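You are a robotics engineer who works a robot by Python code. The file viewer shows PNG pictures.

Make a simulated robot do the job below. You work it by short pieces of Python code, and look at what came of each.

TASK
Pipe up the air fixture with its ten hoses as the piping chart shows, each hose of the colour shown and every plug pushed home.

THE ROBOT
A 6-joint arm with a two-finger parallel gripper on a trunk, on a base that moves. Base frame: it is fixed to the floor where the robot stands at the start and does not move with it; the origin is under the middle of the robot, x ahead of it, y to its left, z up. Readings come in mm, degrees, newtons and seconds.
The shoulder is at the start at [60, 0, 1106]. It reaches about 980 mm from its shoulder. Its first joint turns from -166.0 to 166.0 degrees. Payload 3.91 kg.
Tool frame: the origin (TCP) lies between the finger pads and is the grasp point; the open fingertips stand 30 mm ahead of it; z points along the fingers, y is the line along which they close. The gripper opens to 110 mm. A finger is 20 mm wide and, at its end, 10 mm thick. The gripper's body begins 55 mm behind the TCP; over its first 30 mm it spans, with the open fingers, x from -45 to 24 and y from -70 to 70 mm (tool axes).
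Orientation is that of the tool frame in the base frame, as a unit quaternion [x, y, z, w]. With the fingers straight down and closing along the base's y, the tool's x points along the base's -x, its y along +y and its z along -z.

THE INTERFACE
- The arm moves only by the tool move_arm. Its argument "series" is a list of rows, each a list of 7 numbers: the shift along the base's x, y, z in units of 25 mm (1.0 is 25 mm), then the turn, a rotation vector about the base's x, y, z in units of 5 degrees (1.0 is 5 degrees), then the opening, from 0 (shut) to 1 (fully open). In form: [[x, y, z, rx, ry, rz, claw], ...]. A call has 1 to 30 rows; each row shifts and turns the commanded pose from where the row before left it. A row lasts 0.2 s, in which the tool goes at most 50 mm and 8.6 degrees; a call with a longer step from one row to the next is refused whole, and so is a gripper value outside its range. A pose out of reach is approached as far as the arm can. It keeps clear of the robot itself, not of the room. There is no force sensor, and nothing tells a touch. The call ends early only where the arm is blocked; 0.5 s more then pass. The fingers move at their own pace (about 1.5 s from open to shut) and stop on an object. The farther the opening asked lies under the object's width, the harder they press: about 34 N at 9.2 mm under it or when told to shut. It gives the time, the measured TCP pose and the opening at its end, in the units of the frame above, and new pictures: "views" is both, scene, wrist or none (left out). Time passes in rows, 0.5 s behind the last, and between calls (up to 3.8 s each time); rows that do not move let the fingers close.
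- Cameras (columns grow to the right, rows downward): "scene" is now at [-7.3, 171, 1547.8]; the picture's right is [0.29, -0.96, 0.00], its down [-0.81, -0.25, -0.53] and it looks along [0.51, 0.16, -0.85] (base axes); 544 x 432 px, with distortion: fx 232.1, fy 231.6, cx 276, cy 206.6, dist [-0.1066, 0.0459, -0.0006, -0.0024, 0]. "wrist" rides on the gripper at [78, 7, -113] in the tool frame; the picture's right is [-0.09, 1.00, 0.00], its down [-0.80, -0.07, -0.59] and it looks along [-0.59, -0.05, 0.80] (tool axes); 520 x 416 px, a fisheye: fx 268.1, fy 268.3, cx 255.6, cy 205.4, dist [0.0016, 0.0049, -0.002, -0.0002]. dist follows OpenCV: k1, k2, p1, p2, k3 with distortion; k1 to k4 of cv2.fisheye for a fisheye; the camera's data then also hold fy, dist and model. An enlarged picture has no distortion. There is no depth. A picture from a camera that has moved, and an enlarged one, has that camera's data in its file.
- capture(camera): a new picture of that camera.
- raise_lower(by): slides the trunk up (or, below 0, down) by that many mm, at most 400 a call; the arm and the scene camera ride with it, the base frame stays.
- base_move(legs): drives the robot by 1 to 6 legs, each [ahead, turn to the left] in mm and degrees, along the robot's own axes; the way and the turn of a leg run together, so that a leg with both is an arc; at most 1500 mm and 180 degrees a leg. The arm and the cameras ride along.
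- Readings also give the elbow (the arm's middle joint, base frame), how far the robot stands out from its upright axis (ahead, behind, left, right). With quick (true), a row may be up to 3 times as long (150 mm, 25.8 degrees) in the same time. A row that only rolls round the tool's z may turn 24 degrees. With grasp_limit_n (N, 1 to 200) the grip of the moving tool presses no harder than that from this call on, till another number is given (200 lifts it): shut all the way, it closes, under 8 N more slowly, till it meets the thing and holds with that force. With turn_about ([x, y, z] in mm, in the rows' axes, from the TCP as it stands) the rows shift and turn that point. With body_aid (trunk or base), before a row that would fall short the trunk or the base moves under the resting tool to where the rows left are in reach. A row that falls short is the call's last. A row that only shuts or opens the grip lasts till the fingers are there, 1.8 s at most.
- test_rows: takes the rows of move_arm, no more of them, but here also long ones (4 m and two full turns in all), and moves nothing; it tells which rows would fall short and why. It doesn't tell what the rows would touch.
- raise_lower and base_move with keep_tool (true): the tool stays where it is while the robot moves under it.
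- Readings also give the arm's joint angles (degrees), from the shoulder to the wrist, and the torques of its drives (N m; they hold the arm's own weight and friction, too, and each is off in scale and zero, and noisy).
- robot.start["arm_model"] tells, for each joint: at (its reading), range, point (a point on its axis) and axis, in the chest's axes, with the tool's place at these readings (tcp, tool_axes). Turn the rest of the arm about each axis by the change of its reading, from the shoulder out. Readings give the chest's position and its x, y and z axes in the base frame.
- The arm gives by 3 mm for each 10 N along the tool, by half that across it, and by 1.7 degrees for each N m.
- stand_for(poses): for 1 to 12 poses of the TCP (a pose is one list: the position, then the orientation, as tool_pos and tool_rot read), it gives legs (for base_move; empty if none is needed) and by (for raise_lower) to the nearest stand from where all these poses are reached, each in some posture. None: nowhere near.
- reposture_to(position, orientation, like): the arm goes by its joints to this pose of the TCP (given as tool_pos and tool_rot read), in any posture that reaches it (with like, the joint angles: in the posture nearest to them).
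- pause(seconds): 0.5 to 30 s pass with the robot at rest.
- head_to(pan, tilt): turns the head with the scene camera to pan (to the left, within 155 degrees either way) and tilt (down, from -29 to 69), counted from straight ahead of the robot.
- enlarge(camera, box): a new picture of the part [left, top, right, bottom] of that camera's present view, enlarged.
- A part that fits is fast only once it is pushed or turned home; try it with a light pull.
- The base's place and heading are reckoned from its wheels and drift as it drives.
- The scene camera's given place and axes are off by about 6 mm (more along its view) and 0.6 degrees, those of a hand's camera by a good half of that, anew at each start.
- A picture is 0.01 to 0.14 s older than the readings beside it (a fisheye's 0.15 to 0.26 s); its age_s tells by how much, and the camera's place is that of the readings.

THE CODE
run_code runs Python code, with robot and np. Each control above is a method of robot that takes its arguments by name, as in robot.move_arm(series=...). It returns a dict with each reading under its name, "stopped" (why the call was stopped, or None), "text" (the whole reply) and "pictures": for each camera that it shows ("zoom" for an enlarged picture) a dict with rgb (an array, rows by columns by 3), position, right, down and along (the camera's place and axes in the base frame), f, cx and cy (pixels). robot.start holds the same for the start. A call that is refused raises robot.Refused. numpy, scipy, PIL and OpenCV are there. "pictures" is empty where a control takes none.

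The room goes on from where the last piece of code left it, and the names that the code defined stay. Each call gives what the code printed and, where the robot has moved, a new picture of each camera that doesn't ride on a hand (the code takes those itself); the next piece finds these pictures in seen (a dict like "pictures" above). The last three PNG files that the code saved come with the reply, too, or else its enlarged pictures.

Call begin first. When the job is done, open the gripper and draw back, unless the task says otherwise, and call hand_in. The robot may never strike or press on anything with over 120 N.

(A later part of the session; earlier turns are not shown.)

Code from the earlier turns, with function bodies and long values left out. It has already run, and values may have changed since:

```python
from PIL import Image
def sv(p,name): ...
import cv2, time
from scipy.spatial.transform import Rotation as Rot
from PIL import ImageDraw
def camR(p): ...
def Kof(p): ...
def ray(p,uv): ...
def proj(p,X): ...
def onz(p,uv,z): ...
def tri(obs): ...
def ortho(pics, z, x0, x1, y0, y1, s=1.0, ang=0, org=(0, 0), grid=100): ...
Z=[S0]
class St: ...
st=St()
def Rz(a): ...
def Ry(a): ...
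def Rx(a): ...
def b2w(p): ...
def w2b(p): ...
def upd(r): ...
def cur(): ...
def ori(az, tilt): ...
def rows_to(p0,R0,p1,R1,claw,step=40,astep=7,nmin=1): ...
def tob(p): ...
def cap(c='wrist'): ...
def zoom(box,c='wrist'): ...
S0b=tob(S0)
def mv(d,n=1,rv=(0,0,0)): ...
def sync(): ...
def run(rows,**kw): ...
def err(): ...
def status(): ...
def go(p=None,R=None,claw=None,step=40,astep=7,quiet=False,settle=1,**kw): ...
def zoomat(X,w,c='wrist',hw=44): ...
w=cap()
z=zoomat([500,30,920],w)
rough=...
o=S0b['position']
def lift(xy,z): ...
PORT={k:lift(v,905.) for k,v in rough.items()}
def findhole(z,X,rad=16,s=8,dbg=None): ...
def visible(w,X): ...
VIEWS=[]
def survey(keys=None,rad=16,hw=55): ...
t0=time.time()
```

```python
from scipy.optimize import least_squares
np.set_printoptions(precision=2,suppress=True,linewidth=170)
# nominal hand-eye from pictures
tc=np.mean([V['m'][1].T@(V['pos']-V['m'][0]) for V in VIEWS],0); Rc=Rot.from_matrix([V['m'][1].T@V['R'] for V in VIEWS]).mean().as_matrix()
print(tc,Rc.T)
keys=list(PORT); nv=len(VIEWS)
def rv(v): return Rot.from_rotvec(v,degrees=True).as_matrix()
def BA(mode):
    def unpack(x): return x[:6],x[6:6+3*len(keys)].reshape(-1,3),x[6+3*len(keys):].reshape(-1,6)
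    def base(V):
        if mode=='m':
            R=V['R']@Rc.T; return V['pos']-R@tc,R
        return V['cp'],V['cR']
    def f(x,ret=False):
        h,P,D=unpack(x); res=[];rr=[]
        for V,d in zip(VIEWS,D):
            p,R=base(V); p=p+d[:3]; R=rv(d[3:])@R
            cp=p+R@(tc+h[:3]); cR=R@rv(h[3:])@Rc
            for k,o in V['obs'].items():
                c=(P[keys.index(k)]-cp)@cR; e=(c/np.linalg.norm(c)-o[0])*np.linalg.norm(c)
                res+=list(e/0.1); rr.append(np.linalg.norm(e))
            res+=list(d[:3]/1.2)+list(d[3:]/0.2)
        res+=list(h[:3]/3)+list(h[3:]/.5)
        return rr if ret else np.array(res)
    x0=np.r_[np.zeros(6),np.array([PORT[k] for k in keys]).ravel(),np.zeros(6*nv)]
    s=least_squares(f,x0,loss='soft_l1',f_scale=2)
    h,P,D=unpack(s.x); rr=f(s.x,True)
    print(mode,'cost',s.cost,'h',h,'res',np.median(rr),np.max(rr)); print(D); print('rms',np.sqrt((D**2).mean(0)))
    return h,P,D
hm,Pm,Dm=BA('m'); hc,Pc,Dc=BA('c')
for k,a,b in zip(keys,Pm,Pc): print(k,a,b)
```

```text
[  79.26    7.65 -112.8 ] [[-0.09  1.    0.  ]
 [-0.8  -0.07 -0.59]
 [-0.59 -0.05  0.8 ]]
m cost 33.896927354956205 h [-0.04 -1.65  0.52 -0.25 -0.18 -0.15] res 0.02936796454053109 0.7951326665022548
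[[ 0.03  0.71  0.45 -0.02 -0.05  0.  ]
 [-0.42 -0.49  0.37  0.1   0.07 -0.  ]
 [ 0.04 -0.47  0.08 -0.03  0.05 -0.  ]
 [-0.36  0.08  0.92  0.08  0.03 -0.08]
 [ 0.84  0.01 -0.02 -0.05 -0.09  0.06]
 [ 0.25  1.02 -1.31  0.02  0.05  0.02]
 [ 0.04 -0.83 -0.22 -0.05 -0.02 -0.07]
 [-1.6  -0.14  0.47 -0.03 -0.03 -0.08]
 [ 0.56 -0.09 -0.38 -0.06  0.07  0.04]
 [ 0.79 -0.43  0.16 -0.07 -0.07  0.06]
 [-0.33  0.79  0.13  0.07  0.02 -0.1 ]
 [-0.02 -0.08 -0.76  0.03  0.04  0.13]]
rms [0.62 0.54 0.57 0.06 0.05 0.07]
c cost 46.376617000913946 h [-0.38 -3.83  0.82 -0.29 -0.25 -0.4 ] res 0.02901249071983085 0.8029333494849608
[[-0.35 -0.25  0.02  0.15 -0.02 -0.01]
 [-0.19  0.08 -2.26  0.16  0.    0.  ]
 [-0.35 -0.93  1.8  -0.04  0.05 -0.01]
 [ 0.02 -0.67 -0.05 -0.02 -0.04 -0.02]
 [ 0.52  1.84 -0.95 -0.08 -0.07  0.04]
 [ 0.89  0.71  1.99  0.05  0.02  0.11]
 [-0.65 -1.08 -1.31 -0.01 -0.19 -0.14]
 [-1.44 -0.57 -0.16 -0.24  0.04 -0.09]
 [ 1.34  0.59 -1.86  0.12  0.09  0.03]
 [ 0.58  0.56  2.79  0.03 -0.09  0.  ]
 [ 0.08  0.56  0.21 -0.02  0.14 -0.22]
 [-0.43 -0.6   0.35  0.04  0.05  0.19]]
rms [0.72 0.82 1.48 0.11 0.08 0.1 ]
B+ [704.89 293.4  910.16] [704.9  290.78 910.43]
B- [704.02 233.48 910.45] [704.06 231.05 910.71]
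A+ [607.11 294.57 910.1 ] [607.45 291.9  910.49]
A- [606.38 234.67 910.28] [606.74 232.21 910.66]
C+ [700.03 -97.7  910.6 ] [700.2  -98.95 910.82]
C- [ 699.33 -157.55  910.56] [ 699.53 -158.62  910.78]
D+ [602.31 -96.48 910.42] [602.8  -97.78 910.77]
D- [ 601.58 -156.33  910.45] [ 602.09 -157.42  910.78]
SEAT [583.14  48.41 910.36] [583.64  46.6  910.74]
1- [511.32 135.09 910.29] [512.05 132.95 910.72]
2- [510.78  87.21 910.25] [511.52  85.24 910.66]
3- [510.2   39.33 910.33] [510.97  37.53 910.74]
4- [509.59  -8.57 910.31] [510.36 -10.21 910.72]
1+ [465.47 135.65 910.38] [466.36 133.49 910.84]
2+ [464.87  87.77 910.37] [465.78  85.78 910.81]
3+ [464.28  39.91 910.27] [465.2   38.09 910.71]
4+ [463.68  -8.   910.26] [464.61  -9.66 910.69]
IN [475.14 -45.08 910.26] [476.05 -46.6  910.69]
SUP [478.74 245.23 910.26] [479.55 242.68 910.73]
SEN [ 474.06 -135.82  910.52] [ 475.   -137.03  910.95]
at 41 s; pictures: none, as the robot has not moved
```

```python
for V,d in zip(VIEWS,Dm):
    R=V['R']@Rc.T; pt=V['pos']-R@tc+d[:3]
    print(V['m'][1].T@(V['pos']-V['m'][0]),'true-tool_pos',pt-V['m'][0],'true-pic',d[:3],'true-cmd',pt-V['cp'], Rot.from_matrix(R@V['m'][1].T).as_rotvec(degrees=True))
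c=Pm.mean(0); Pn=(Pm-c)*1.002+c; Pn[:,2]=c[2]
PORT={k:p for k,p in zip(keys,Pn)}; ZP=c[2]; print(ZP)
```

```text
[  79.4     6.69 -112.12] true-tool_pos [-0.58 -0.31 -0.09] true-pic [0.03 0.71 0.45] true-cmd [-1.11 -0.18  0.21] [-0.04  0.07  0.13]
[  79.47    7.47 -113.33] true-tool_pos [-0.34 -1.11  0.96] true-pic [-0.42 -0.49  0.37] true-cmd [-0.56  0.2  -2.04] [-0.19  0.    0.03]
[  79.69    8.01 -113.55] true-tool_pos [0.01 0.19 0.95] true-pic [ 0.04 -0.47  0.08] true-cmd [-0.44 -0.81  2.25] [ 0.12 -0.05  0.04]
[  78.92    9.6  -113.19] true-tool_pos [0.21 2.21 1.19] true-pic [-0.36  0.08  0.92] true-cmd [ 0.05 -1.21  0.19] [ 0.05 -0.05  0.09]
[  78.94    8.37 -113.98] true-tool_pos [0.35 1.02 0.96] true-pic [ 0.84  0.01 -0.02] true-cmd [ 1.29  1.92 -0.64] [0.05 0.19 0.01]
[  78.55    6.61 -113.1 ] true-tool_pos [ 1.59  0.77 -0.91] true-pic [ 0.25  1.02 -1.31] true-cmd [1.28 0.96 2.29] [ 0.07 -0.04 -0.05]
[  80.18    8.4  -112.91] true-tool_pos [-0.77 -0.06 -0.15] true-pic [ 0.04 -0.83 -0.22] true-cmd [-1.55 -0.91 -1.15] [-0.06 -0.06  0.07]
[  79.34    7.95 -111.65] true-tool_pos [-1.63  0.34 -0.87] true-pic [-1.6  -0.14  0.47] true-cmd [-3.34  0.39  0.03] [0.08 0.11 0.06]
[  80.29    7.26 -111.86] true-tool_pos [-0.65  0.21 -1.  ] true-pic [ 0.56 -0.09 -0.38] true-cmd [ 0.42  1.34 -1.6 ] [ 0.05 -0.06 -0.14]
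[  79.7     7.24 -111.77] true-tool_pos [ 0.08  0.3  -0.67] true-pic [ 0.79 -0.43  0.16] true-cmd [-1.82  1.92  3.03] [ 0.02  0.04 -0.14]
[  79.02    6.75 -112.51] true-tool_pos [-0.27 -0.35 -0.24] true-pic [-0.33  0.79  0.13] true-cmd [-0.33  0.63  0.46] [-0.12  0.06  0.02]
[  77.59    7.43 -113.61] true-tool_pos [ 0.57  1.99 -0.49] true-pic [-0.02 -0.08 -0.76] true-cmd [0.57 1.07 0.61] [ 0.13 -0.01 -0.07]
910.3449548363051
at 41 s; pictures: none, as the robot has not moved
```

```python
TC=tc+hm[:3]; RC=rv(hm[3:])@Rc
def toolpose(p):
    # p: raw wrist picture in bench frame
    R1=camR(p)@Rc.T; p1=p['position']-R1@tc; p2,R2=cur()
    R=Rot.from_matrix([R1,R2]).mean(weights=[.65,.35]).as_matrix()
    return .58*p1+.42*p2,R
def setpose(q,tp,tR):
    q['tp'],q['tR']=tp,tR; q['position']=tp+tR@TC; M=tR@RC
    q['right'],q['down'],q['along']=M.T; return q
def fixw(p):
    q=tob(p); return setpose(q,*toolpose(q))
def cap(c='wrist'):
    p=robot.capture(camera=c)['pictures'][c]
    return fixw(p) if c=='wrist' else tob(p)
def zoom(box,c='wrist'):
    p=robot.enlarge(camera=c,box=[int(round(b)) for b in box])['pictures']['zoom']
    return fixw(p) if c=='wrist' else tob(p)
go([480,200,1150],ori(0,0))
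go([430,300,1280],ori(90,50),claw=0,settle=3)
upd(robot.head_to(pan=15,tilt=35))
s=cap('scene')
z=zoomat(st.cp-st.cR[:,2]*70,s,'scene',hw=90); sv(z,'a.png')
z2=zoomat(st.cp,s,'scene',hw=45); sv(z2,'b.png')
w=cap(); z3=zoom([200,130,310,240]); sv(z3,'c.png')
```

```text
t 44.1 pos [ 479.81  199.22 1149.4 ] e [-0.19 -0.78 -0.6 ] ea [0.03 0.23 0.25] w 110.1 J [-25.6, 11.7, 0.0, 105.3, 0.0, 63.1, 25.7] 
t 47.8 pos [ 429.91  298.34 1278.9 ] e [-0.09 -1.66 -1.1 ] ea [ 0.23 -0.04 -0.05] w 0.2 J [-21.1, -0.2, 0.0, 110.6, 54.9, 60.8, -93.2]
at 49 s; pictures: scene, a.png, b.png, c.png
```

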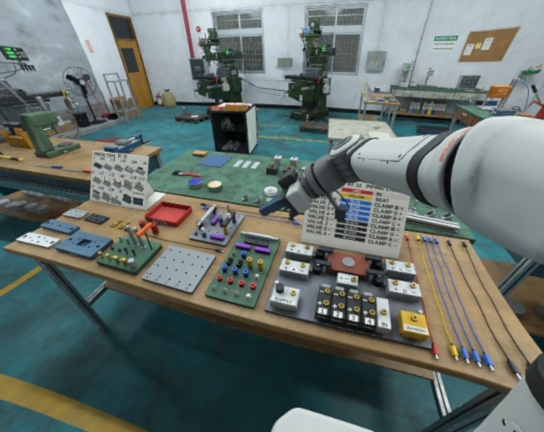

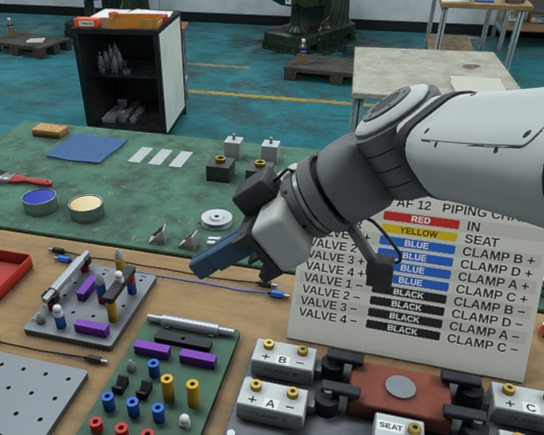

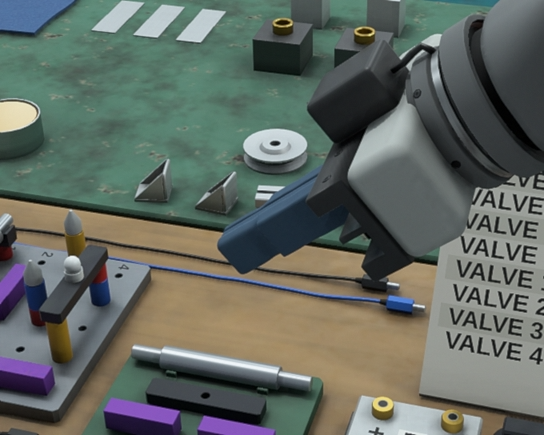

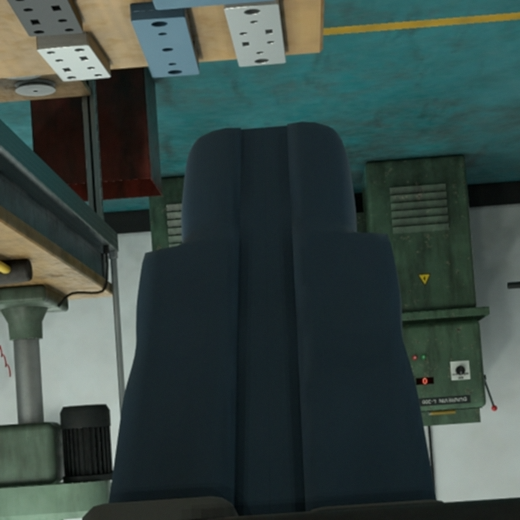

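```python
def draw(z,segs=[],pts=[],col=(255,0,255),I=None):
    I=I or Image.fromarray(z['rgb']); D=ImageDraw.Draw(I)
    for a,b in segs:
        uv=proj(z,np.linspace(a,b,6)); D.line([tuple(x) for x in uv],fill=col)
    for p in pts:
        u,v=proj(z,p); D.line([(u-4,v),(u+4,v)],fill=col); D.line([(u,v-4),(u,v+4)],fill=col)
    return I
T=lambda q,v:q['tp']+q['tR']@np.array(v,float)
draw(z3,[(T(z3,(10,0,30)),T(z3,(10,0,-40))),(T(z3,(10,-10,30)),T(z3,(10,10,30)))],[T(z3,(10,0,0)),T(z3,(10,0,10)),T(z3,(10,0,20))]).resize((1040,1040)).save('a.png')
tp,tR=z3['tp'],z3['tR']; q=z3
segs=[(T(q,(10,0,30)),T(q,(10,0,-55))),(T(q,(-10,0,30)),T(q,(-10,0,-55))),(T(q,(10,0,30)),T(q,(-10,0,30))),(T(q,(24,0,-55)),T(q,(-45,0,-55)))]
draw(z,segs,[T(q,TC)]).resize((1088,870)).save('b.png')
```

```text
at 49 s; pictures: a.png, b.png
```

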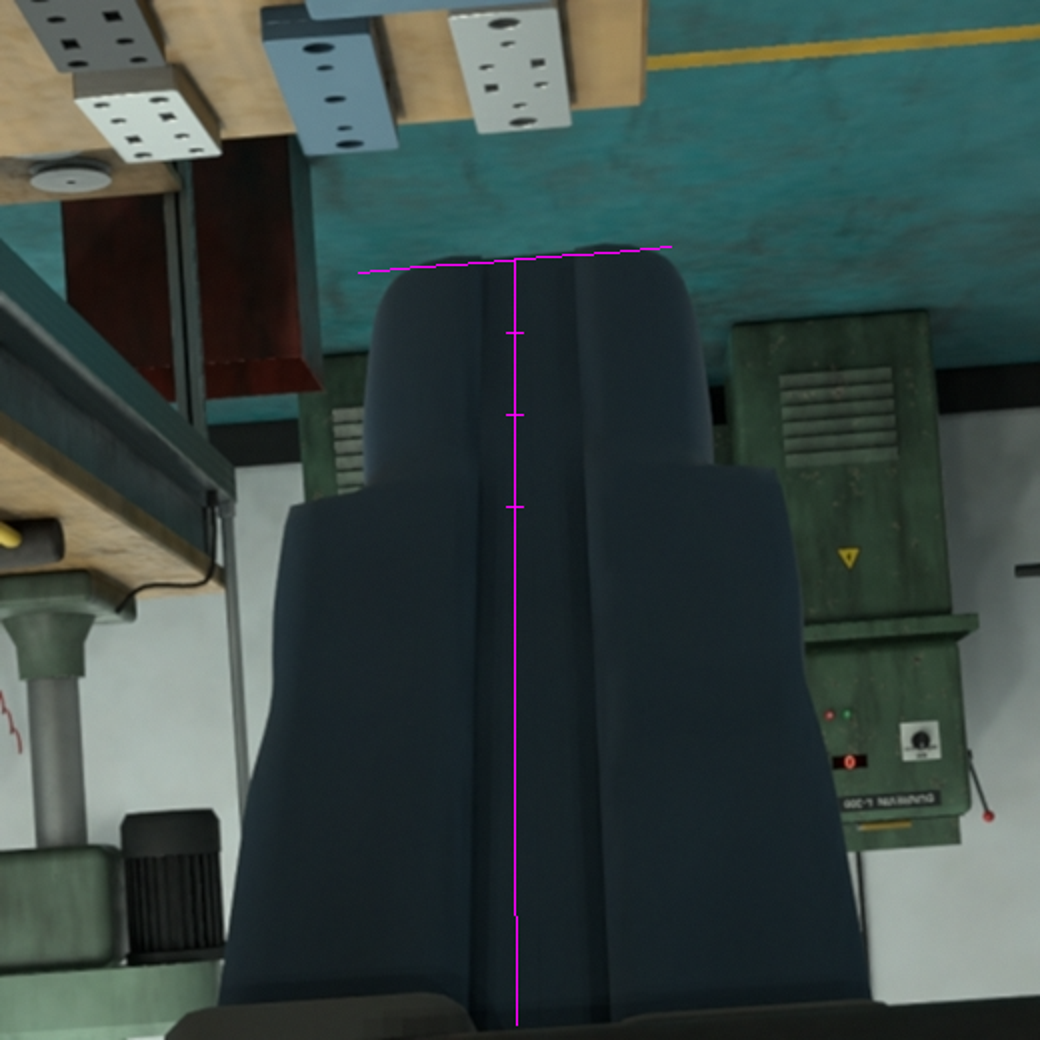

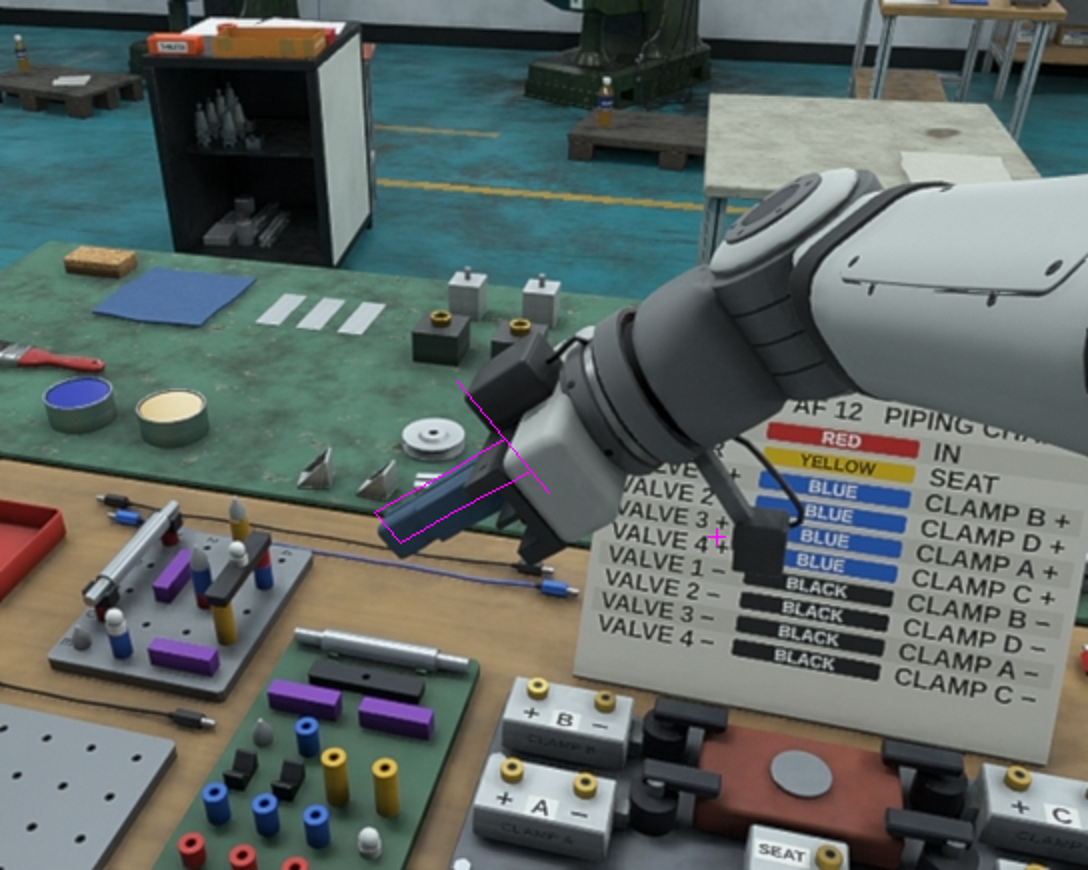

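```python
YM=0.9
go([450,100,1200],ori(0,0),claw=1)
go([420,-250,1050],ori(0,-30))
upd(robot.head_to(pan=-20,tilt=50))
go([430,-285,950],ori(0,-45),settle=3)
wA=cap(); sv(wA,'a.png')
zA=zoomat([400,-270,862],wA,hw=50); sv(zA,'b.png')
go([400,-200,950],ori(0,-10),settle=3)
wB=cap(); zB=zoomat([400,-270,862],wB,hw=50); sv(zB,'c.png')
```

```text
t 52.7 pos [ 448.36   98.41 1201.3 ] e [-1.64 -1.59  1.3 ] ea [0.   0.   0.25] w 110.1 J [-14.4, 0.8, 0.0, 110.4, 0.0, 68.8, 14.3] 
t 55.4 pos [ 419.76 -253.71 1050.4 ] e [-0.24 -3.71  0.4 ] ea [ 0.22 -0.13  0.33] w 110.1 J [28.7, 27.7, 0.0, 103.1, -14.2, 76.3, -22.1] 
t 58.3 pos [ 429.69 -286.24  947.6 ] e [-0.31 -1.24 -2.4 ] ea [0.03 0.08 0.18] w 110.1 J [29.0, 47.0, 0.0, 92.8, -20.1, 81.9, -18.4] 
t 60.2 pos [ 400.39 -198.75  950.3 ] e [0.39 1.25 0.3 ] ea [ 0.   -0.14  0.43] w 110.1 J [27.8, 25.0, 0.0, 124.6, -7.2, 39.4, -21.9]
at 60 s; pictures: scene, a.png, b.png, c.png
```

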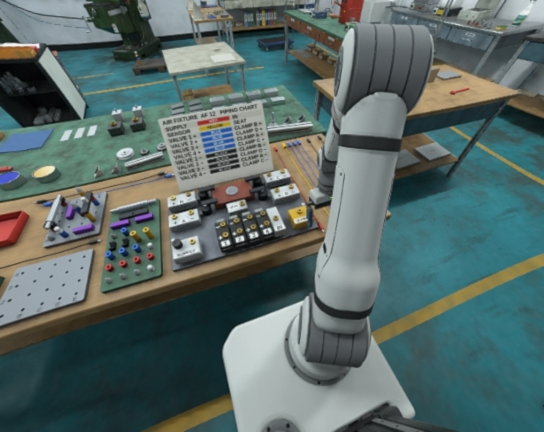

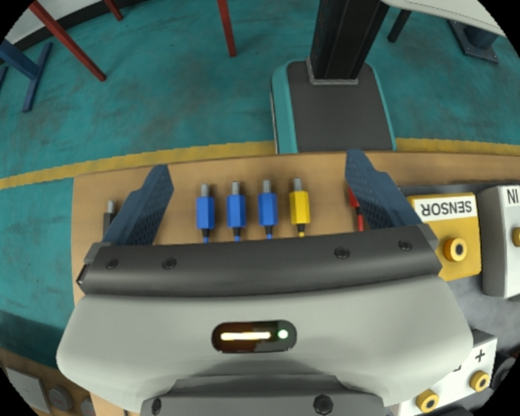

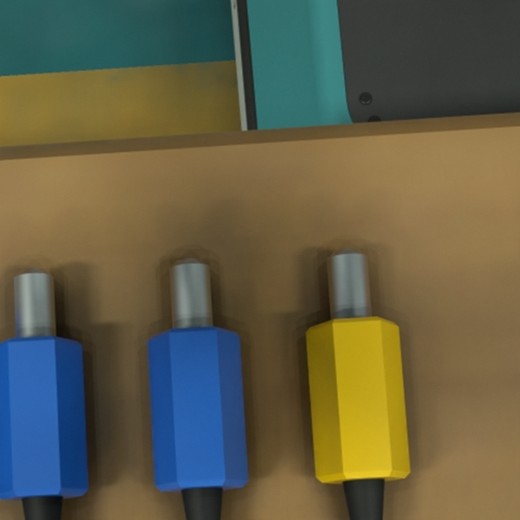

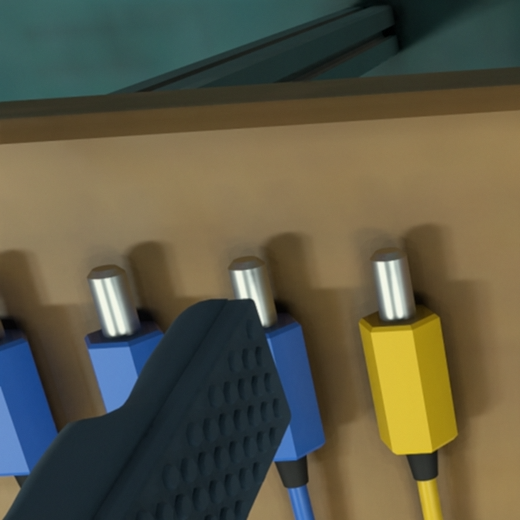

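```python
for a,b in [((333,320),(372,329)),((382,318),(414,327)),((342,480),(389,453)),((392,478),(433,452)),((400,326),(439,316)),((410,474),(458,434)),((306,330),(359,319))]:
    print(tri([(zA,a),(zB,b)]))
Image.fromarray(zA['rgb'][230:520,270:450]).resize((720,1160),Image.BICUBIC).save('a.png')
Image.fromarray(zB['rgb'][230:520,320:500]).resize((720,1160),Image.BICUBIC).save('b.png')
```

```text
(array([ 410.71, -256.59,  861.49]), [np.float64(0.5), np.float64(0.5)])
(array([ 410.93, -248.48,  861.51]), [np.float64(0.5), np.float64(0.5)])
(array([ 437.19, -257.76,  861.17]), [np.float64(0.0), np.float64(0.0)])
(array([ 437.58, -249.26,  860.8 ]), [np.float64(0.3), np.float64(0.3)])
(array([ 411.25, -244.75,  855.14]), [np.float64(0.4), np.float64(0.4)])
(array([ 436.74, -245.2 ,  854.42]), [np.float64(0.4), np.float64(0.4)])
(array([ 410.77, -260.7 ,  854.66]), [np.float64(0.5), np.float64(0.5)])
at 60 s; pictures: a.png, b.png
```

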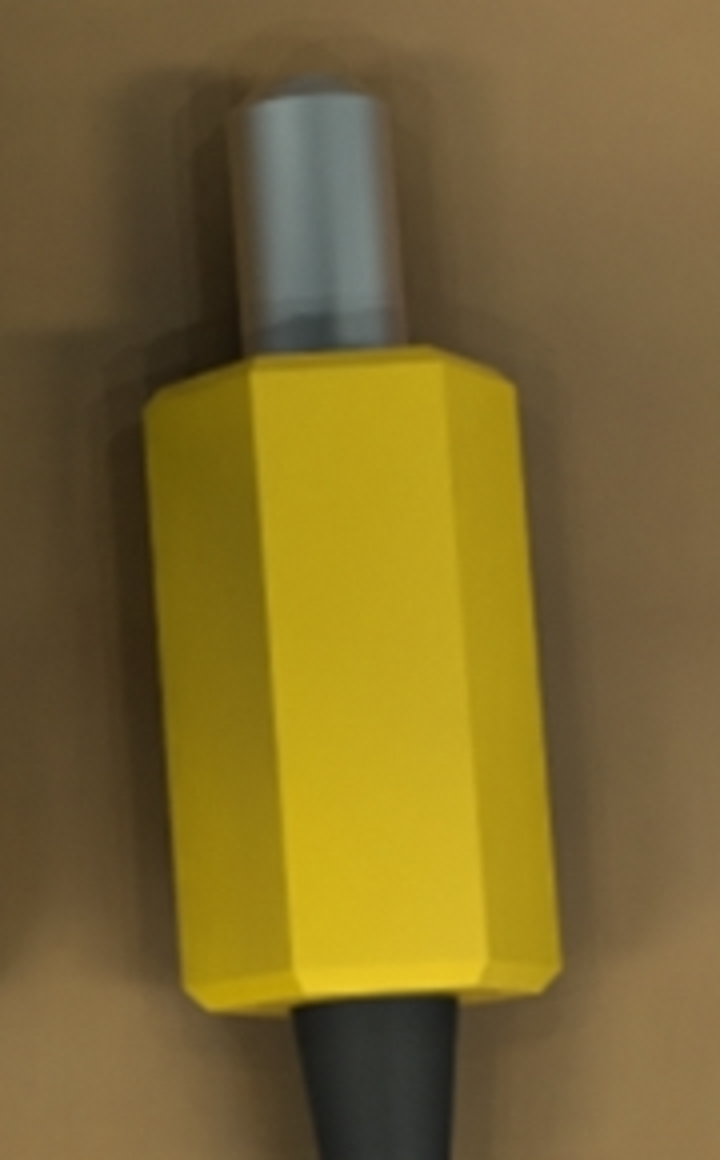

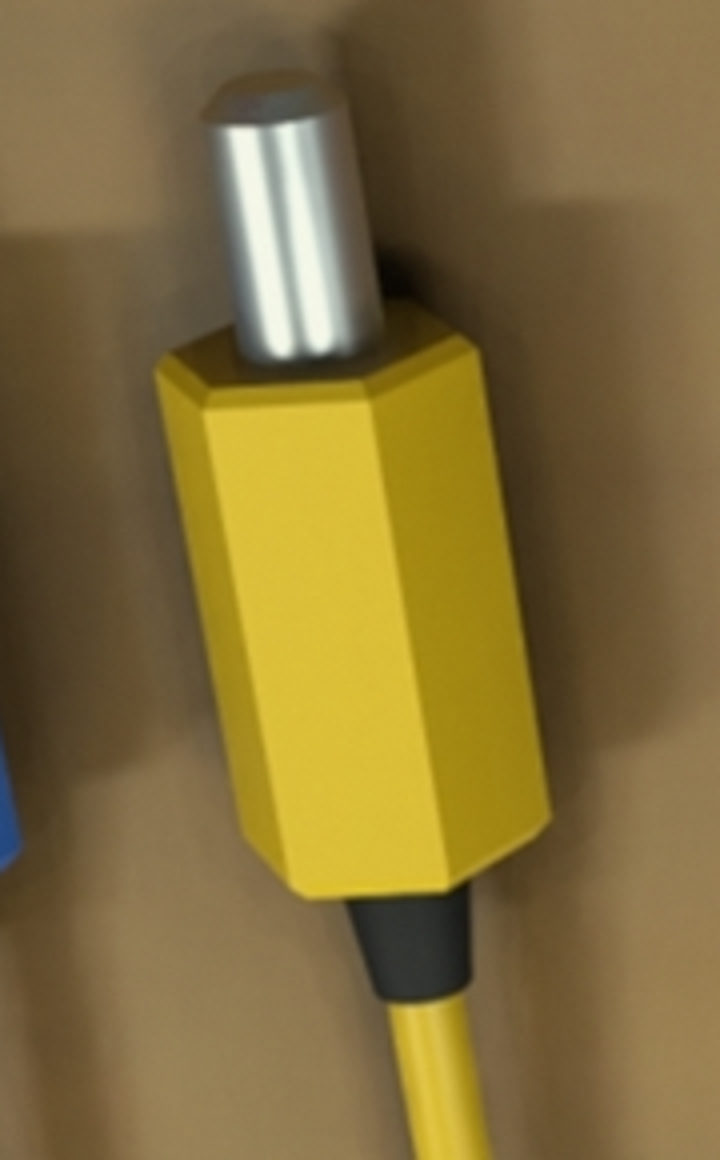

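```python
from scipy.ndimage import gaussian_filter, map_coordinates
DIM=dict(R=8.0,L=28.0,b=1.0,br=0.9,rs=3.5,Ls=14.0,c=1.3,Lb=8.0,rb0=3.6,rb1=2.3)
def model(D):
    # plug frame: z along stem, a vertex on +x. returns points, tangents, two face normals per point
    R,L,b,br=D['R'],D['L'],D['b'],D['br']; P=[];Tn=[];N1=[];N2=[];Wt=[]
    def v(k,r,z): a=np.radians(60*k); return np.array([r*np.cos(a),r*np.sin(a),z])
    def fn(k): a=np.radians(60*k+30); return np.array([np.cos(a),np.sin(a),0])
    def bn(k,s): n=fn(k)*b+np.array([0,0,s*br*.866]); return n/np.linalg.norm(n)
    def add(a,c,n1,n2,n,w=1):
        t=(c-a)/np.linalg.norm(c-a)
        for u in (np.arange(n)+.5)/n: P.append(a+(c-a)*u);Tn.append(t);N1.append(n1);N2.append(n2);Wt.append(w)
    for k in range(6):
        add(v(k,R,-L/2+b),v(k,R,L/2-b),fn(k-1),fn(k),14)
        for s in(1,-1):
            add(v(k,R,s*(L/2-b)),v(k+1,R,s*(L/2-b)),fn(k),bn(k,s),6)
            add(v(k,R-br,s*L/2),v(k+1,R-br,s*L/2),bn(k,s),np.array([0,0,s*1.]),6)
    for a in np.radians(np.arange(0,360,12)):
        e=np.array([np.cos(a),np.sin(a),0]);t=np.array([-e[1],e[0],0]);ez=np.array([0,0,1.])
        P.append(e*D['rs']+ez*(L/2+D['Ls']-D['c']));Tn.append(t);N1.append(e);N2.append(e);Wt.append(1)
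        P.append(e*D['rb1']-ez*(L/2+D['Lb']));Tn.append(t);N1.append(e);N2.append(e);Wt.append(.5)
    return [np.array(x) for x in(P,Tn,N1,N2,Wt)]
MOD=model(DIM)
def grads(z,sg):
    key=('g',sg)
    if key not in z:
        im=np.sqrt(z['rgb'].astype(np.float32)+4)*16
        im=cv2.GaussianBlur(im,(0,0),sg)
        z[key]=np.dstack([cv2.Sobel(im,cv2.CV_32F,1,0,ksize=1),cv2.Sobel(im,cv2.CV_32F,0,1,ksize=1)])*sg*1.25
    return z[key]
def fing_occ(z,X,wd):
    # X (...,3) world; hidden by a finger?
    Xt=(X-z['tp'])@z['tR']; o=TC; d=Xt-o; occ=np.zeros(X.shape[:-1],bool)
    for lo,hi in [((-10,YM+wd/2+.3,-60),(10.3,YM+wd/2+11,30.3)),((-10,YM-wd/2-11,-60),(10.3,YM-wd/2-.3,30.3)),((-45,-70,-100),(24,70,-48))]:
        t1=(np.array(lo)-o)/d;t2=(np.array(hi)-o)/d
        tn=np.minimum(t1,t2).max(-1);tf=np.maximum(t1,t2).min(-1)
        occ|=(tn<tf)&(tn<1)
    return occ
def pts(z,C,Rm,M=None,wd=None):
    P,Tn,N1,N2,Wt=M or MOD
    X=C[:,None]+P@Rm.transpose(0,2,1); Tw=Tn@Rm.transpose(0,2,1)
    ol=np.einsum('ni,nij->nj',z['position']-C,Rm)[:,None]-P
    ol/=np.linalg.norm(ol,axis=-1,keepdims=True)
    vis=np.clip(np.maximum((ol*N1).sum(-1),(ol*N2).sum(-1))*20,0,1)*Wt
    if wd is not None: vis=vis*~fing_occ(z,X,wd)
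    CR=camR(z); c=(X-z['position'])@CR; t=Tw@CR
    uv=c[...,:2]/c[...,2:]; tt=t[...,:2]-uv*t[...,2:]; tt/=np.linalg.norm(tt,axis=-1,keepdims=True)+1e-9
    return uv*z['f']+[z['cx'],z['cy']],tt,vis
def score(zs,C,Rm,sg,M=None,wd=None,sat=14):
    tot=0
    for z in zs:
        uv,tt,vis=pts(z,C,Rm,M,wd if 'tp' in z else None); G=grads(z,sg); uv=uv.astype(np.float32)
        gx=cv2.remap(np.ascontiguousarray(G[...,:3]),uv[...,0],uv[...,1],cv2.INTER_LINEAR);gy=cv2.remap(np.ascontiguousarray(G[...,3:]),uv[...,0],uv[...,1],cv2.INTER_LINEAR)
        gn=np.linalg.norm(gx*tt[...,1:]-gy*tt[...,:1],axis=-1); gt=np.linalg.norm(gx*tt[...,:1]+gy*tt[...,1:],axis=-1)
        g=np.maximum(gn-gt,0)
        tot=tot+((g/(g+sat))*vis).sum(1)/(vis.sum(1)+20)
    return tot/len(zs)
rng=np.random.default_rng(0)
def fitplug(zs,C0,R0,sd,wd=None,prior=None,N=300,sched=(8,8,5,5,5,3,3,3,2,2,2,1.3,1.3,1.3,1.3,1.3,1.3,1.3),M=None):
    # params in the plug's start frame: shift xyz, rotvec xyz (deg)
    sd=np.array(sd,float); mu=np.zeros(6); Cv=np.diag(sd**2+1e-10)
    def mk(x): return C0+x[:,:3]@R0.T, R0@Rot.from_rotvec(x[:,3:]*[1,1,0],degrees=True).as_matrix()@Rot.from_rotvec(x[:,3:]*[0,0,1],degrees=True).as_matrix()
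    for it,sg in enumerate(sched):
        n=N*4 if it==0 else N
        x=rng.multivariate_normal(mu,Cv,n); x[0]=mu
        s=score(zs,*mk(x),sg,M,wd)
        if prior is not None: s=s-0.004*((x/np.array(prior))**2).sum(1)
        i=np.argsort(-s)[:N//10]; wv=np.log(len(i)+.5)-np.log(np.arange(1,len(i)+1)); wv/=wv.sum()
        d=x[i]-mu; Cv=.3*Cv+.7*(d.T*wv)@d; mu=wv@x[i]
    C,Rm=mk(mu[None]); return C[0],Rm[0],float(score(zs,C,Rm,1.3,M,wd)[0]),mu
def drawplug(z,C,Rm,wd=None,I=None,M=None):
    I=I or Image.fromarray(z['rgb']);D=ImageDraw.Draw(I)
    uv,tt,vis=pts(z,C[None],Rm[None],M,wd)
    for (u,v),a in zip(uv[0],vis[0]):
        if a>.2: D.ellipse([u-.6,v-.6,u+.6,v+.6],fill=(255,0,255))
    return I
def lying(az):
    d=Rz(az)@[1,0,0.]; x=np.cross([0,0,1.],d); return np.array([x,np.cross(d,x),d]).T
t0=time.time()
for zz in([zA],[zB],[zA,zB]):
    C,Rm,s,mu=fitplug(zz,np.array([424,-253,854.4]),lying(180),[1.5,1.5,1.5,3,3,3]); print(C,Rm[:,2],s,mu,time.time()-t0)
def hcat(Is):
    H=max(i.size[1] for i in Is); O=Image.new('RGB',(sum(i.size[0] for i in Is),H)); x=0
    for i in Is: O.paste(i,(x,0)); x+=i.size[0]
    return O
hcat([drawplug(zA,C,Rm).crop((270,230,450,520)).resize((540,870)),drawplug(zB,C,Rm).crop((320,230,500,520)).resize((540,870))]).save('a.png')
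```

```text
[ 423.05 -252.97  851.02] [-1.    0.    0.06] 0.5222014289328633 [-0.03 -3.38  0.95 -3.34 -0.26  0.01] 2.6832733154296875
[ 427.1  -254.66  847.85] [-1.    0.01  0.  ] 0.5894841360898265 [ 1.66 -6.55 -3.1  -0.09 -0.76  0.88] 4.545986175537109
[ 424.04 -253.12  854.24] [-1.    0.02  0.05] 0.4556977782221731 [ 0.12 -0.16 -0.04 -2.85 -0.93 -0.63] 8.11705207824707
at 60 s; pictures: a.png
```

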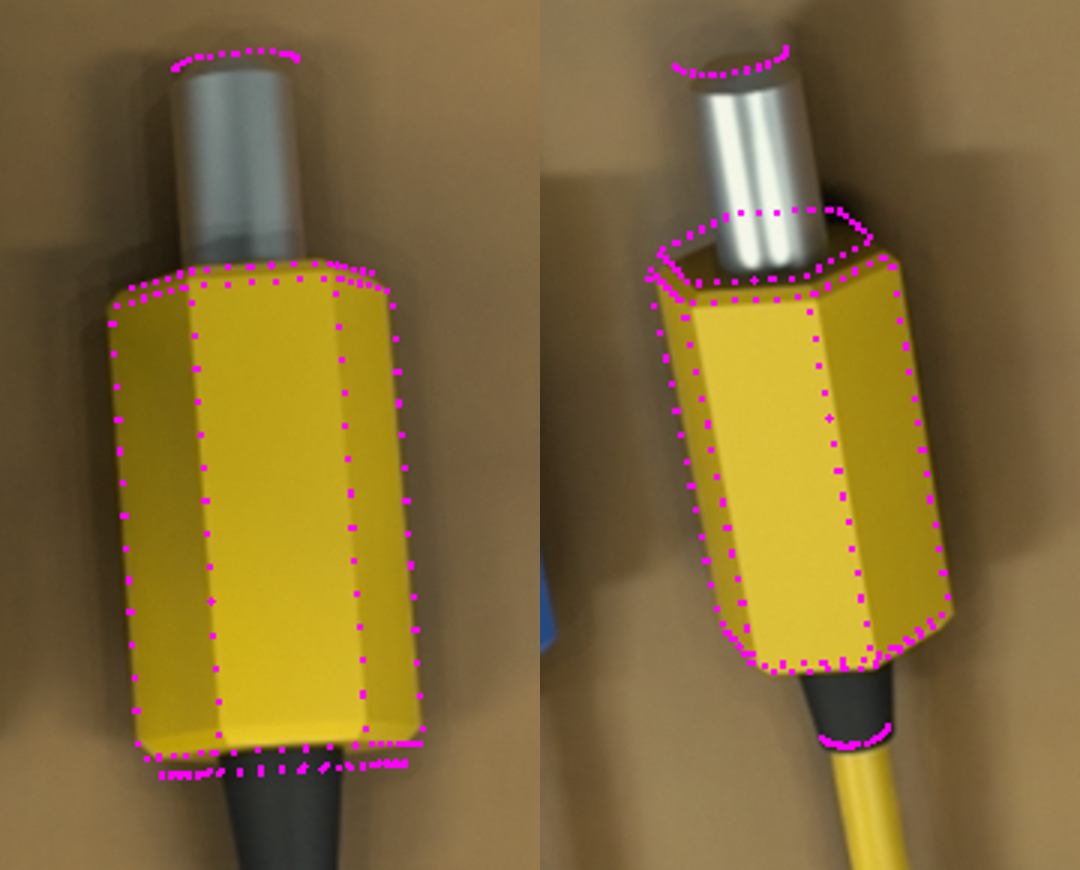

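```python
from scipy.optimize import minimize
dk=['R','L','b','br','Ls','Lb','rb1']
def fdim(x,sg):
    D=dict(DIM); D.update(zip(dk,x[:7])); M=model(D); s=0
    for z,q in zip((zA,zB),(x[7:10],x[10:13])):
        s+=score([z],np.array([[q[0],q[1],854.4]]),lying(q[2])[None],sg,M)[0]
    return -s
x=np.array([7.85,26.3,1,1,14,8,2.3,423.6,-253,179,423.6,-253,179.])
for sg in(3,2,1.3,1.3):
    o=minimize(fdim,x,args=(sg,),method='Powell',bounds=[(v-.9,v+.9) for v in x],options=dict(xtol=.01,maxiter=4)); x=o.x; print(x,o.fun)
DIM.update(zip(dk,x[:7])); MOD=model(DIM)
hcat([drawplug(zA,np.r_[x[7:9],854.4],lying(x[9])).crop((270,230,450,520)).resize((540,870)),drawplug(zB,np.r_[x[10:12],854.4],lying(x[12])).crop((320,230,500,520)).resize((540,870))]).save('a.png')
for zz in([zA],[zB]):
    C,Rm,s,mu=fitplug(zz,np.array([424,-253,854.4]),lying(180),[1.5,1.5,1.5,3,3,3]); print(C,Rm[:,2],s,mu)
```

```text
[   7.76   26.84    0.44    0.48   13.44    7.79    2.63  423.65 -253.36  178.7   424.39 -252.75  178.81] -1.247262959171132
[   7.85   26.94    0.4     0.43   13.36    7.77    2.59  423.59 -253.41  178.88  424.47 -252.82  179.1 ] -1.2215763817785172
[   7.94   27.01    0.46    0.72   13.32    7.69    2.55  423.62 -253.38  179.29  424.55 -252.86  179.25] -1.1707008631304836
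[   7.94   27.01    0.46    0.72   13.32    7.71    2.56  423.65 -253.38  179.29  424.56 -252.85  179.27] -1.1708353536172142
[ 423.48 -253.37  853.69] [-1.    0.01  0.04] 0.5957525153185228 [ 0.37 -0.71  0.52 -2.26 -0.65  0.75]
[ 424.99 -253.2   853.22] [-1.    0.01 -0.01] 0.6041513701289061 [ 0.2  -1.18 -0.99  0.44 -0.64  0.49]
at 60 s; pictures: a.png
```

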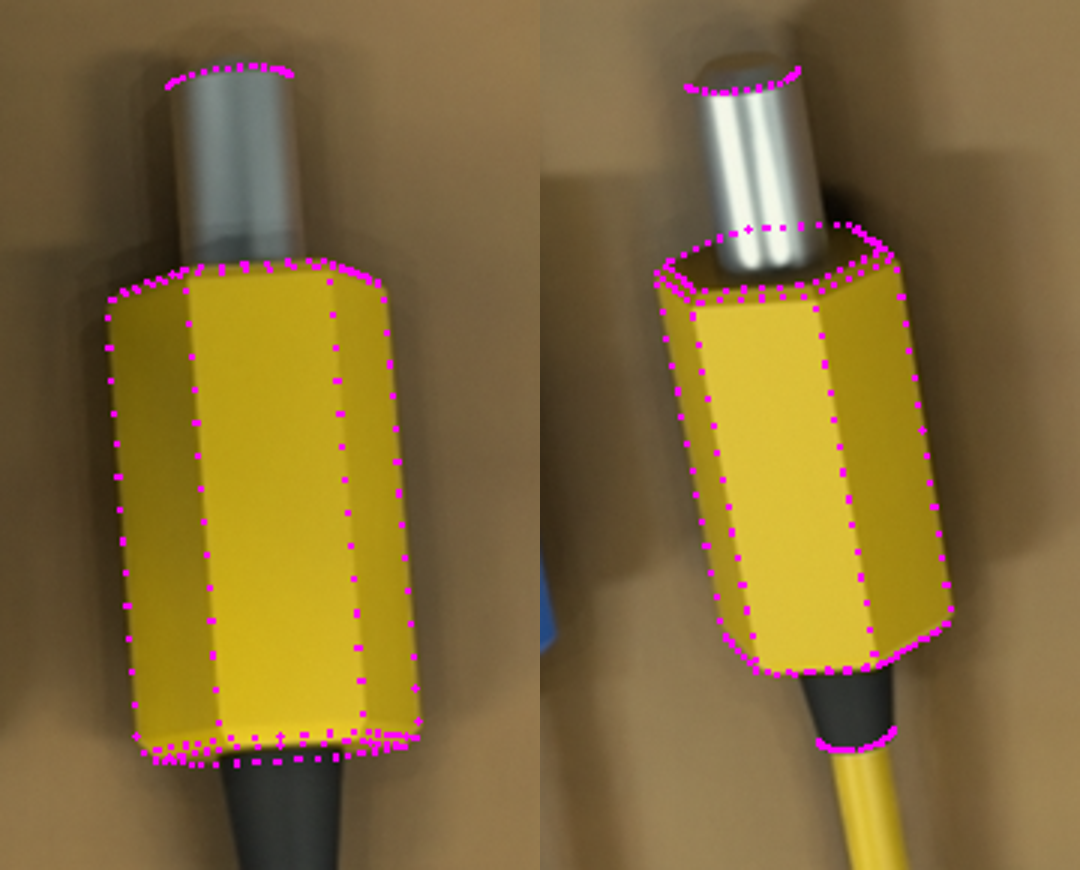

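```python
DIM.update(R=7.95,L=27.0,b=0.9,br=0.95,Ls=13.3,Lb=7.7,rb1=2.55); MOD=model(DIM)
LIM=np.array([[-164,164],[-84,118],[2,147],[-164,164],[-115,115],[-172,172.]])
def chest():
    A=np.array(st.r['chest axes']); h=np.degrees(np.arctan2(A[0,1],A[0,0]))-st.ang
    return np.r_[w2b(st.r['chest position']),h]
def ik(p,R,ch=None):
    ch=chest() if ch is None else ch
    Rb=Rz(-ch[3]); w_=Rb@(np.array(p)-R[:,2]*205-ch[:3])-[60,0,0]; R=Rb@R
    j1=-np.degrees(np.arctan2(w_[1],w_[0])); r_=np.hypot(*w_[:2]); d=np.hypot(r_,w_[2]); l1,l2=np.hypot(38,400),np.hypot(38,370)
    if d>l1+l2-1: return []
    a1=np.degrees(np.arctan2(r_,w_[2])-np.arccos(np.clip((l1*l1+d*d-l2*l2)/(2*l1*d),-1,1)))
    el=np.degrees(np.pi-np.arccos(np.clip((l1*l1+l2*l2-d*d)/(2*l1*l2),-1,1)))
    j2=a1-5.43; j4=el+5.43+5.86
    M=(Rz(-j1)@Ry(j2+j4)).T@R
    j6=np.degrees(np.arccos(np.clip(M[2,2],-1,1))); j5=np.degrees(np.arctan2(M[1,2],M[0,2])); j7=np.degrees(np.arctan2(M[2,1],-M[2,0]))
    wr=lambda a:(a+180)%360-180
    return [np.array([j1,j2,j4,j5,j6,j7]),np.array([j1,j2,j4,wr(j5+180),-j6,wr(j7+180)])]
def marg(J): return np.minimum(J-LIM[:,0],LIM[:,1]-J).min()
print(ik(*cur()),st.r['joint angles'])
ZT=847.5; A=40
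GR=np.array([-5.5,YM,25.5])  # plug centre in tool frame (first guess)
def pickpose(xy,h,a=A):
    R=ori(h+180,-(90-a)); return np.array([xy[0],xy[1],854.4])-R@GR,R
def inspose(k,az,a=A,up=0):
    R=ori(az,a); return PORT[k]+[0,0,13.5+up]-R@GR,R
def show(n,pr,ch):
    s=ik(*pr,ch); print('  ',n,[(J.round(0).tolist(),round(marg(J))) for J in s])
for ch in([0,0,1105,0],[60,-200,1105,0],[60,-200,950,0]):
    ch=np.array(ch,float); print(ch)
    show('far blk',pickpose((935,-460),0),ch);show('far red',pickpose((915,-205),0),ch)
    show('near blk',pickpose((435,-445),180),ch);show('near red',pickpose((412,-205),180),ch)
    for k,az in[('C-',90),('C-',0),('D+',90),('4-',0),('2+',0),('IN',0),('SEN',90),('SEAT',0)]: show(k+str(az),inspose(k,az),ch)
```

```text
[array([ 27.71,  25.04, 124.48,  -7.24,  39.44, -21.92]), array([ 27.71,  25.04, 124.48, 172.76, -39.44, 158.08])] [27.8, 25.0, 0.0, 124.6, -7.2, 39.4, -21.9]
[   0.    0. 1105.    0.]
   far blk []
   far red [([17.0, 72.0, 55.0, 69.0, 14.0, 100.0], 46), ([17.0, 72.0, 55.0, -111.0, -14.0, -80.0], 46)]
   near blk [([39.0, 71.0, 57.0, -29.0, 95.0, -30.0], 20), ([39.0, 71.0, 57.0, 151.0, -95.0, 150.0], 13)]
   near red [([21.0, 54.0, 96.0, -17.0, 78.0, -11.0], 37), ([21.0, 54.0, 96.0, 163.0, -78.0, 169.0], 1)]
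   C-90 [([26.0, 63.0, 57.0, 36.0, 81.0, -128.0], 34), ([26.0, 63.0, 57.0, -144.0, -81.0, 52.0], 20)]
   C-0 [([18.0, 39.0, 108.0, 119.0, 13.0, -133.0], 39), ([18.0, 39.0, 108.0, -61.0, -13.0, 47.0], 39)]
   D+90 [([25.0, 48.0, 90.0, 39.0, 67.0, -139.0], 33), ([25.0, 48.0, 90.0, -141.0, -67.0, 41.0], 23)]
   4-0 [([2.0, 24.0, 146.0, 178.0, 30.0, -179.0], -14), ([2.0, 24.0, 146.0, -2.0, -30.0, 1.0], 1)]
   2+0 [([-19.0, 22.0, 151.0, -158.0, 34.0, 176.0], -4), ([-19.0, 22.0, 151.0, 22.0, -34.0, -4.0], -4)]
   IN0 [([10.0, 22.0, 151.0, 168.0, 34.0, -178.0], -6), ([10.0, 22.0, 151.0, -12.0, -34.0, 2.0], -4)]
   SEN90 [([35.0, 39.0, 110.0, 37.0, 62.0, -151.0], 21), ([35.0, 39.0, 110.0, -143.0, -62.0, 29.0], 21)]
   SEAT0 [([-7.0, 29.0, 134.0, -168.0, 23.0, 174.0], -4), ([-7.0, 29.0, 134.0, 12.0, -23.0, -6.0], 13)]
[  60. -200. 1105.    0.]
   far blk [([22.0, 68.0, 62.0, 84.0, 17.0, 82.0], 50), ([22.0, 68.0, 62.0, -96.0, -17.0, -98.0], 50)]
   far red [([0.0, 60.0, 82.0, 179.0, 12.0, 1.0], -15), ([0.0, 60.0, 82.0, -1.0, -12.0, -179.0], -7)]
   near blk [([27.0, 53.0, 100.0, -21.0, 75.0, -12.0], 40), ([27.0, 53.0, 100.0, 159.0, -75.0, 168.0], 4)]
   near red [([1.0, 47.0, 116.0, -1.0, 67.0, -0.0], 31), ([1.0, 47.0, 116.0, 179.0, -67.0, 180.0], -15)]
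   C-90 [([11.0, 47.0, 92.0, 47.0, 60.0, -132.0], 40), ([11.0, 47.0, 92.0, -133.0, -60.0, 48.0], 31)]
   C-0 [([-5.0, 33.0, 124.0, -168.0, 17.0, 172.0], -4), ([-5.0, 33.0, 124.0, 12.0, -17.0, -8.0], 23)]
   D+90 [([6.0, 37.0, 114.0, 56.0, 50.0, -141.0], 31), ([6.0, 37.0, 114.0, -124.0, -50.0, 39.0], 33)]
   4-0 [([-39.0, 24.0, 145.0, -131.0, 32.0, 168.0], 2), ([-39.0, 24.0, 145.0, 49.0, -32.0, -12.0], 2)]
   2+0 [([-56.0, 27.0, 138.0, -106.0, 34.0, 158.0], 9), ([-56.0, 27.0, 138.0, 74.0, -34.0, -22.0], 9)]
   IN0 [([-37.0, 22.0, 153.0, -139.0, 36.0, 175.0], -6), ([-37.0, 22.0, 153.0, 41.0, -36.0, -5.0], -6)]
   SEN90 [([14.0, 28.0, 135.0, 59.0, 47.0, -157.0], 12), ([14.0, 28.0, 135.0, -121.0, -47.0, 23.0], 12)]
   SEAT0 [([-39.0, 30.0, 130.0, -118.0, 27.0, 152.0], 17), ([-39.0, 30.0, 130.0, 62.0, -27.0, -28.0], 17)]
[  60. -200.  950.    0.]
   far blk [([22.0, 55.0, 64.0, 52.0, 21.0, 116.0], 56), ([22.0, 55.0, 64.0, -128.0, -21.0, -64.0], 36)]
   far red [([0.0, 45.0, 84.0, 11.0, 2.0, 169.0], 3), ([0.0, 45.0, 84.0, -169.0, -2.0, -11.0], -5)]
   near blk [([27.0, 36.0, 101.0, -20.0, 90.0, -18.0], 25), ([27.0, 36.0, 101.0, 160.0, -90.0, 162.0], 4)]
   near red [([1.0, 28.0, 117.0, -1.0, 85.0, -0.0], 30), ([1.0, 28.0, 117.0, 179.0, -85.0, 180.0], -15)]
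   C-90 [([11.0, 34.0, 88.0, 41.0, 72.0, -119.0], 43), ([11.0, 34.0, 88.0, -139.0, -72.0, 61.0], 25)]
   C-0 [([-5.0, 15.0, 120.0, -31.0, 7.0, 35.0], 27), ([-5.0, 15.0, 120.0, 149.0, -7.0, -145.0], 15)]
   D+90 [([6.0, 21.0, 109.0, 46.0, 63.0, -122.0], 38), ([6.0, 21.0, 109.0, -134.0, -63.0, 58.0], 30)]
   4-0 [([-39.0, -1.0, 140.0, -73.0, 25.0, 102.0], 7), ([-39.0, -1.0, 140.0, 107.0, -25.0, -78.0], 7)]
   2+0 [([-56.0, 4.0, 133.0, -65.0, 36.0, 109.0], 14), ([-56.0, 4.0, 133.0, 115.0, -36.0, -71.0], 14)]
   IN0 [([-37.0, -8.0, 147.0, -73.0, 24.0, 102.0], 0), ([-37.0, -8.0, 147.0, 107.0, -24.0, -78.0], 0)]
   SEN90 [([14.0, 7.0, 130.0, 44.0, 63.0, -132.0], 17), ([14.0, 7.0, 130.0, -136.0, -63.0, 48.0], 17)]
   SEAT0 [([-39.0, 11.0, 125.0, -67.0, 26.0, 96.0], 22), ([-39.0, 11.0, 125.0, 113.0, -26.0, -84.0], 22)]
at 60 s; pictures: none, as the robot has not moved
```

```python
def bmove(legs,**kw):
    r=upd(robot.base_move(legs=legs,**kw)); 
    if r['stopped']: print(r['text'])
    upd(robot.pause(seconds=.5)); sync(); print('chest',chest()); status()
def trunk(by,**kw):
    r=upd(robot.raise_lower(by=by,**kw))
    if r['stopped']: print(r['text'])
    upd(robot.pause(seconds=.5)); sync(); print('chest',chest()); status()
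go([400,-100,1150],ori(0,0))
bmove([[0,-65],[170,0],[0,65]])
upd(robot.head_to(pan=-10,tilt=50))
```

```text
t 62.0 pos [ 401.05  -99.09 1152.  ] e [1.05 0.91 2.  ] ea [ 0.11 -0.02  0.36] w 110.1 J [16.1, -3.7, 0.0, 123.4, 0.2, 60.2, -16.3] 
chest [  71.14 -164.07 1105.5    -0.94]
t 70.6 pos [ 468.48 -267.77 1150.7 ] e [0. 0. 0.] ea [0. 0. 0.] w 110.1 J [16.2, -3.7, 0.0, 123.4, 0.2, 60.1, -16.4]
at 72 s; pictures: scene
```

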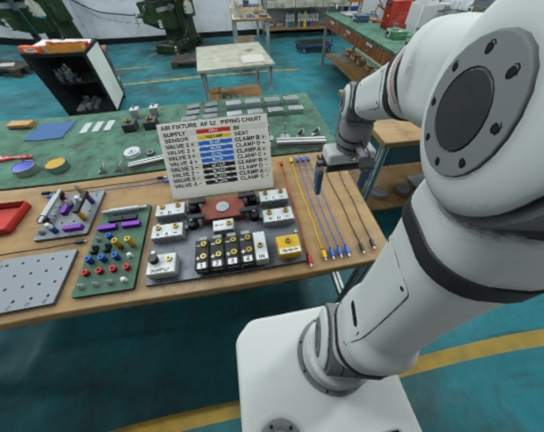

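```python
USED={}
def holes(c='wrist',keys=None,rad=16,hw=55,w=None):
    w=w or cap(c); out={}
    def vis(X):
        if c=='wrist': return visible(w,X)
        u,v=proj(w,X); return 10<u<534 and 10<v<422
    todo=[k for k in (keys or PORT) if k not in USED and vis(PORT[k])]
    while todo:
        k=todo[0]; z=zoomat(PORT[k],w,c,hw=hw); H,W=z['rgb'].shape[:2]
        for k2 in list(todo):
            u,v=proj(z,PORT[k2])
            if k2==k or (50<u<W-50 and 50<v<H-50):
                f=findhole(z,PORT[k2],rad)
                if f is not None and 6.5<f[1]<9.5: out[k2]=f[0]
                todo.remove(k2)
    return out,w
def applyreg(Q,P):
    # Q: seen (present frame), P: model
    Q=np.array(Q)[:,:2];P=np.array(P)[:,:2]; q,p=Q.mean(0),P.mean(0)
    a=np.degrees(np.arctan2(np.sum((P-p)[:,0]*(Q-q)[:,1]-(P-p)[:,1]*(Q-q)[:,0]),np.sum((P-p)*(Q-q)))) if len(Q)>2 else 0.
    R=Rz(a); t=np.r_[q,0]-R@np.r_[p,0]
    res=Q-(np.c_[P,np.zeros(len(P))]@R.T+t)[:,:2]
    cw=b2w(st.cp); st.org=b2w(t); st.ang+=a; st.cp=w2b(cw); st.cR=Rz(-a)@st.cR
    print('reg n',len(Q),'shift',q-p,'ang',round(a,2),'res',np.abs(res).max().round(2))
def register(c='wrist',**kw):
    o,w=holes(c,**kw); applyreg(list(o.values()),[PORT[k] for k in o]); return o
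go([580,-70,1080],ori(0,-25),settle=2)
register(rad=20); register(rad=8)
go([500,-330,1100],ori(0,0),settle=2)
o,s=holes('scene',rad=20,hw=45); print({k:(v-PORT[k]).round(1)[:2].tolist() for k,v in o.items()})
```

```text
t 73.7 pos [ 580.09  -67.24 1081.3 ] e [0.09 2.76 1.3 ] ea [-0.2  -0.21 -0.23] w 110.1 J [-11.3, 27.2, 0.0, 97.0, 4.3, 80.3, 9.0] 
reg n 13 shift [-0.25 -1.73] ang -0.33 res 0.45
reg n 13 shift [ 0.   -0.01] ang 0.0 res 0.46
t 75.6 pos [ 502.14 -330.91 1100.7 ] e [ 2.14 -0.91  0.7 ] ea [ 0.03  0.23 -0.13] w 110.1 J [23.5, 7.2, 0.0, 119.7, 0.0, 53.3, -24.1] 
{'B+': [-13.0, -2.5], 'B-': [-12.1, -2.3], 'A+': [-12.2, -2.7], 'A-': [-11.4, -2.5], 'C+': [-7.9, -2.4], 'C-': [-7.1, -2.6], 'D+': [-7.5, -3.1], 'D-': [-6.7, -3.4], 'SEAT': [-9.0, -2.7], '1-': [-9.8, -2.8], '2-': [-9.3, -2.9], '3-': [-8.8, -3.0], '4-': [-8.3, -3.2], '1+': [-9.7, -3.0], '2+': [-9.2, -3.1], '3+': [-8.7, -3.3], '4+': [-8.2, -3.5], 'SUP': [-10.8, -2.8], 'IN': [-7.7, -3.6], 'SEN': [-6.8, -4.3]}
at 76 s; pictures: scene, 224_zoom.png, 225_zoom.png, 226_zoom.png
```

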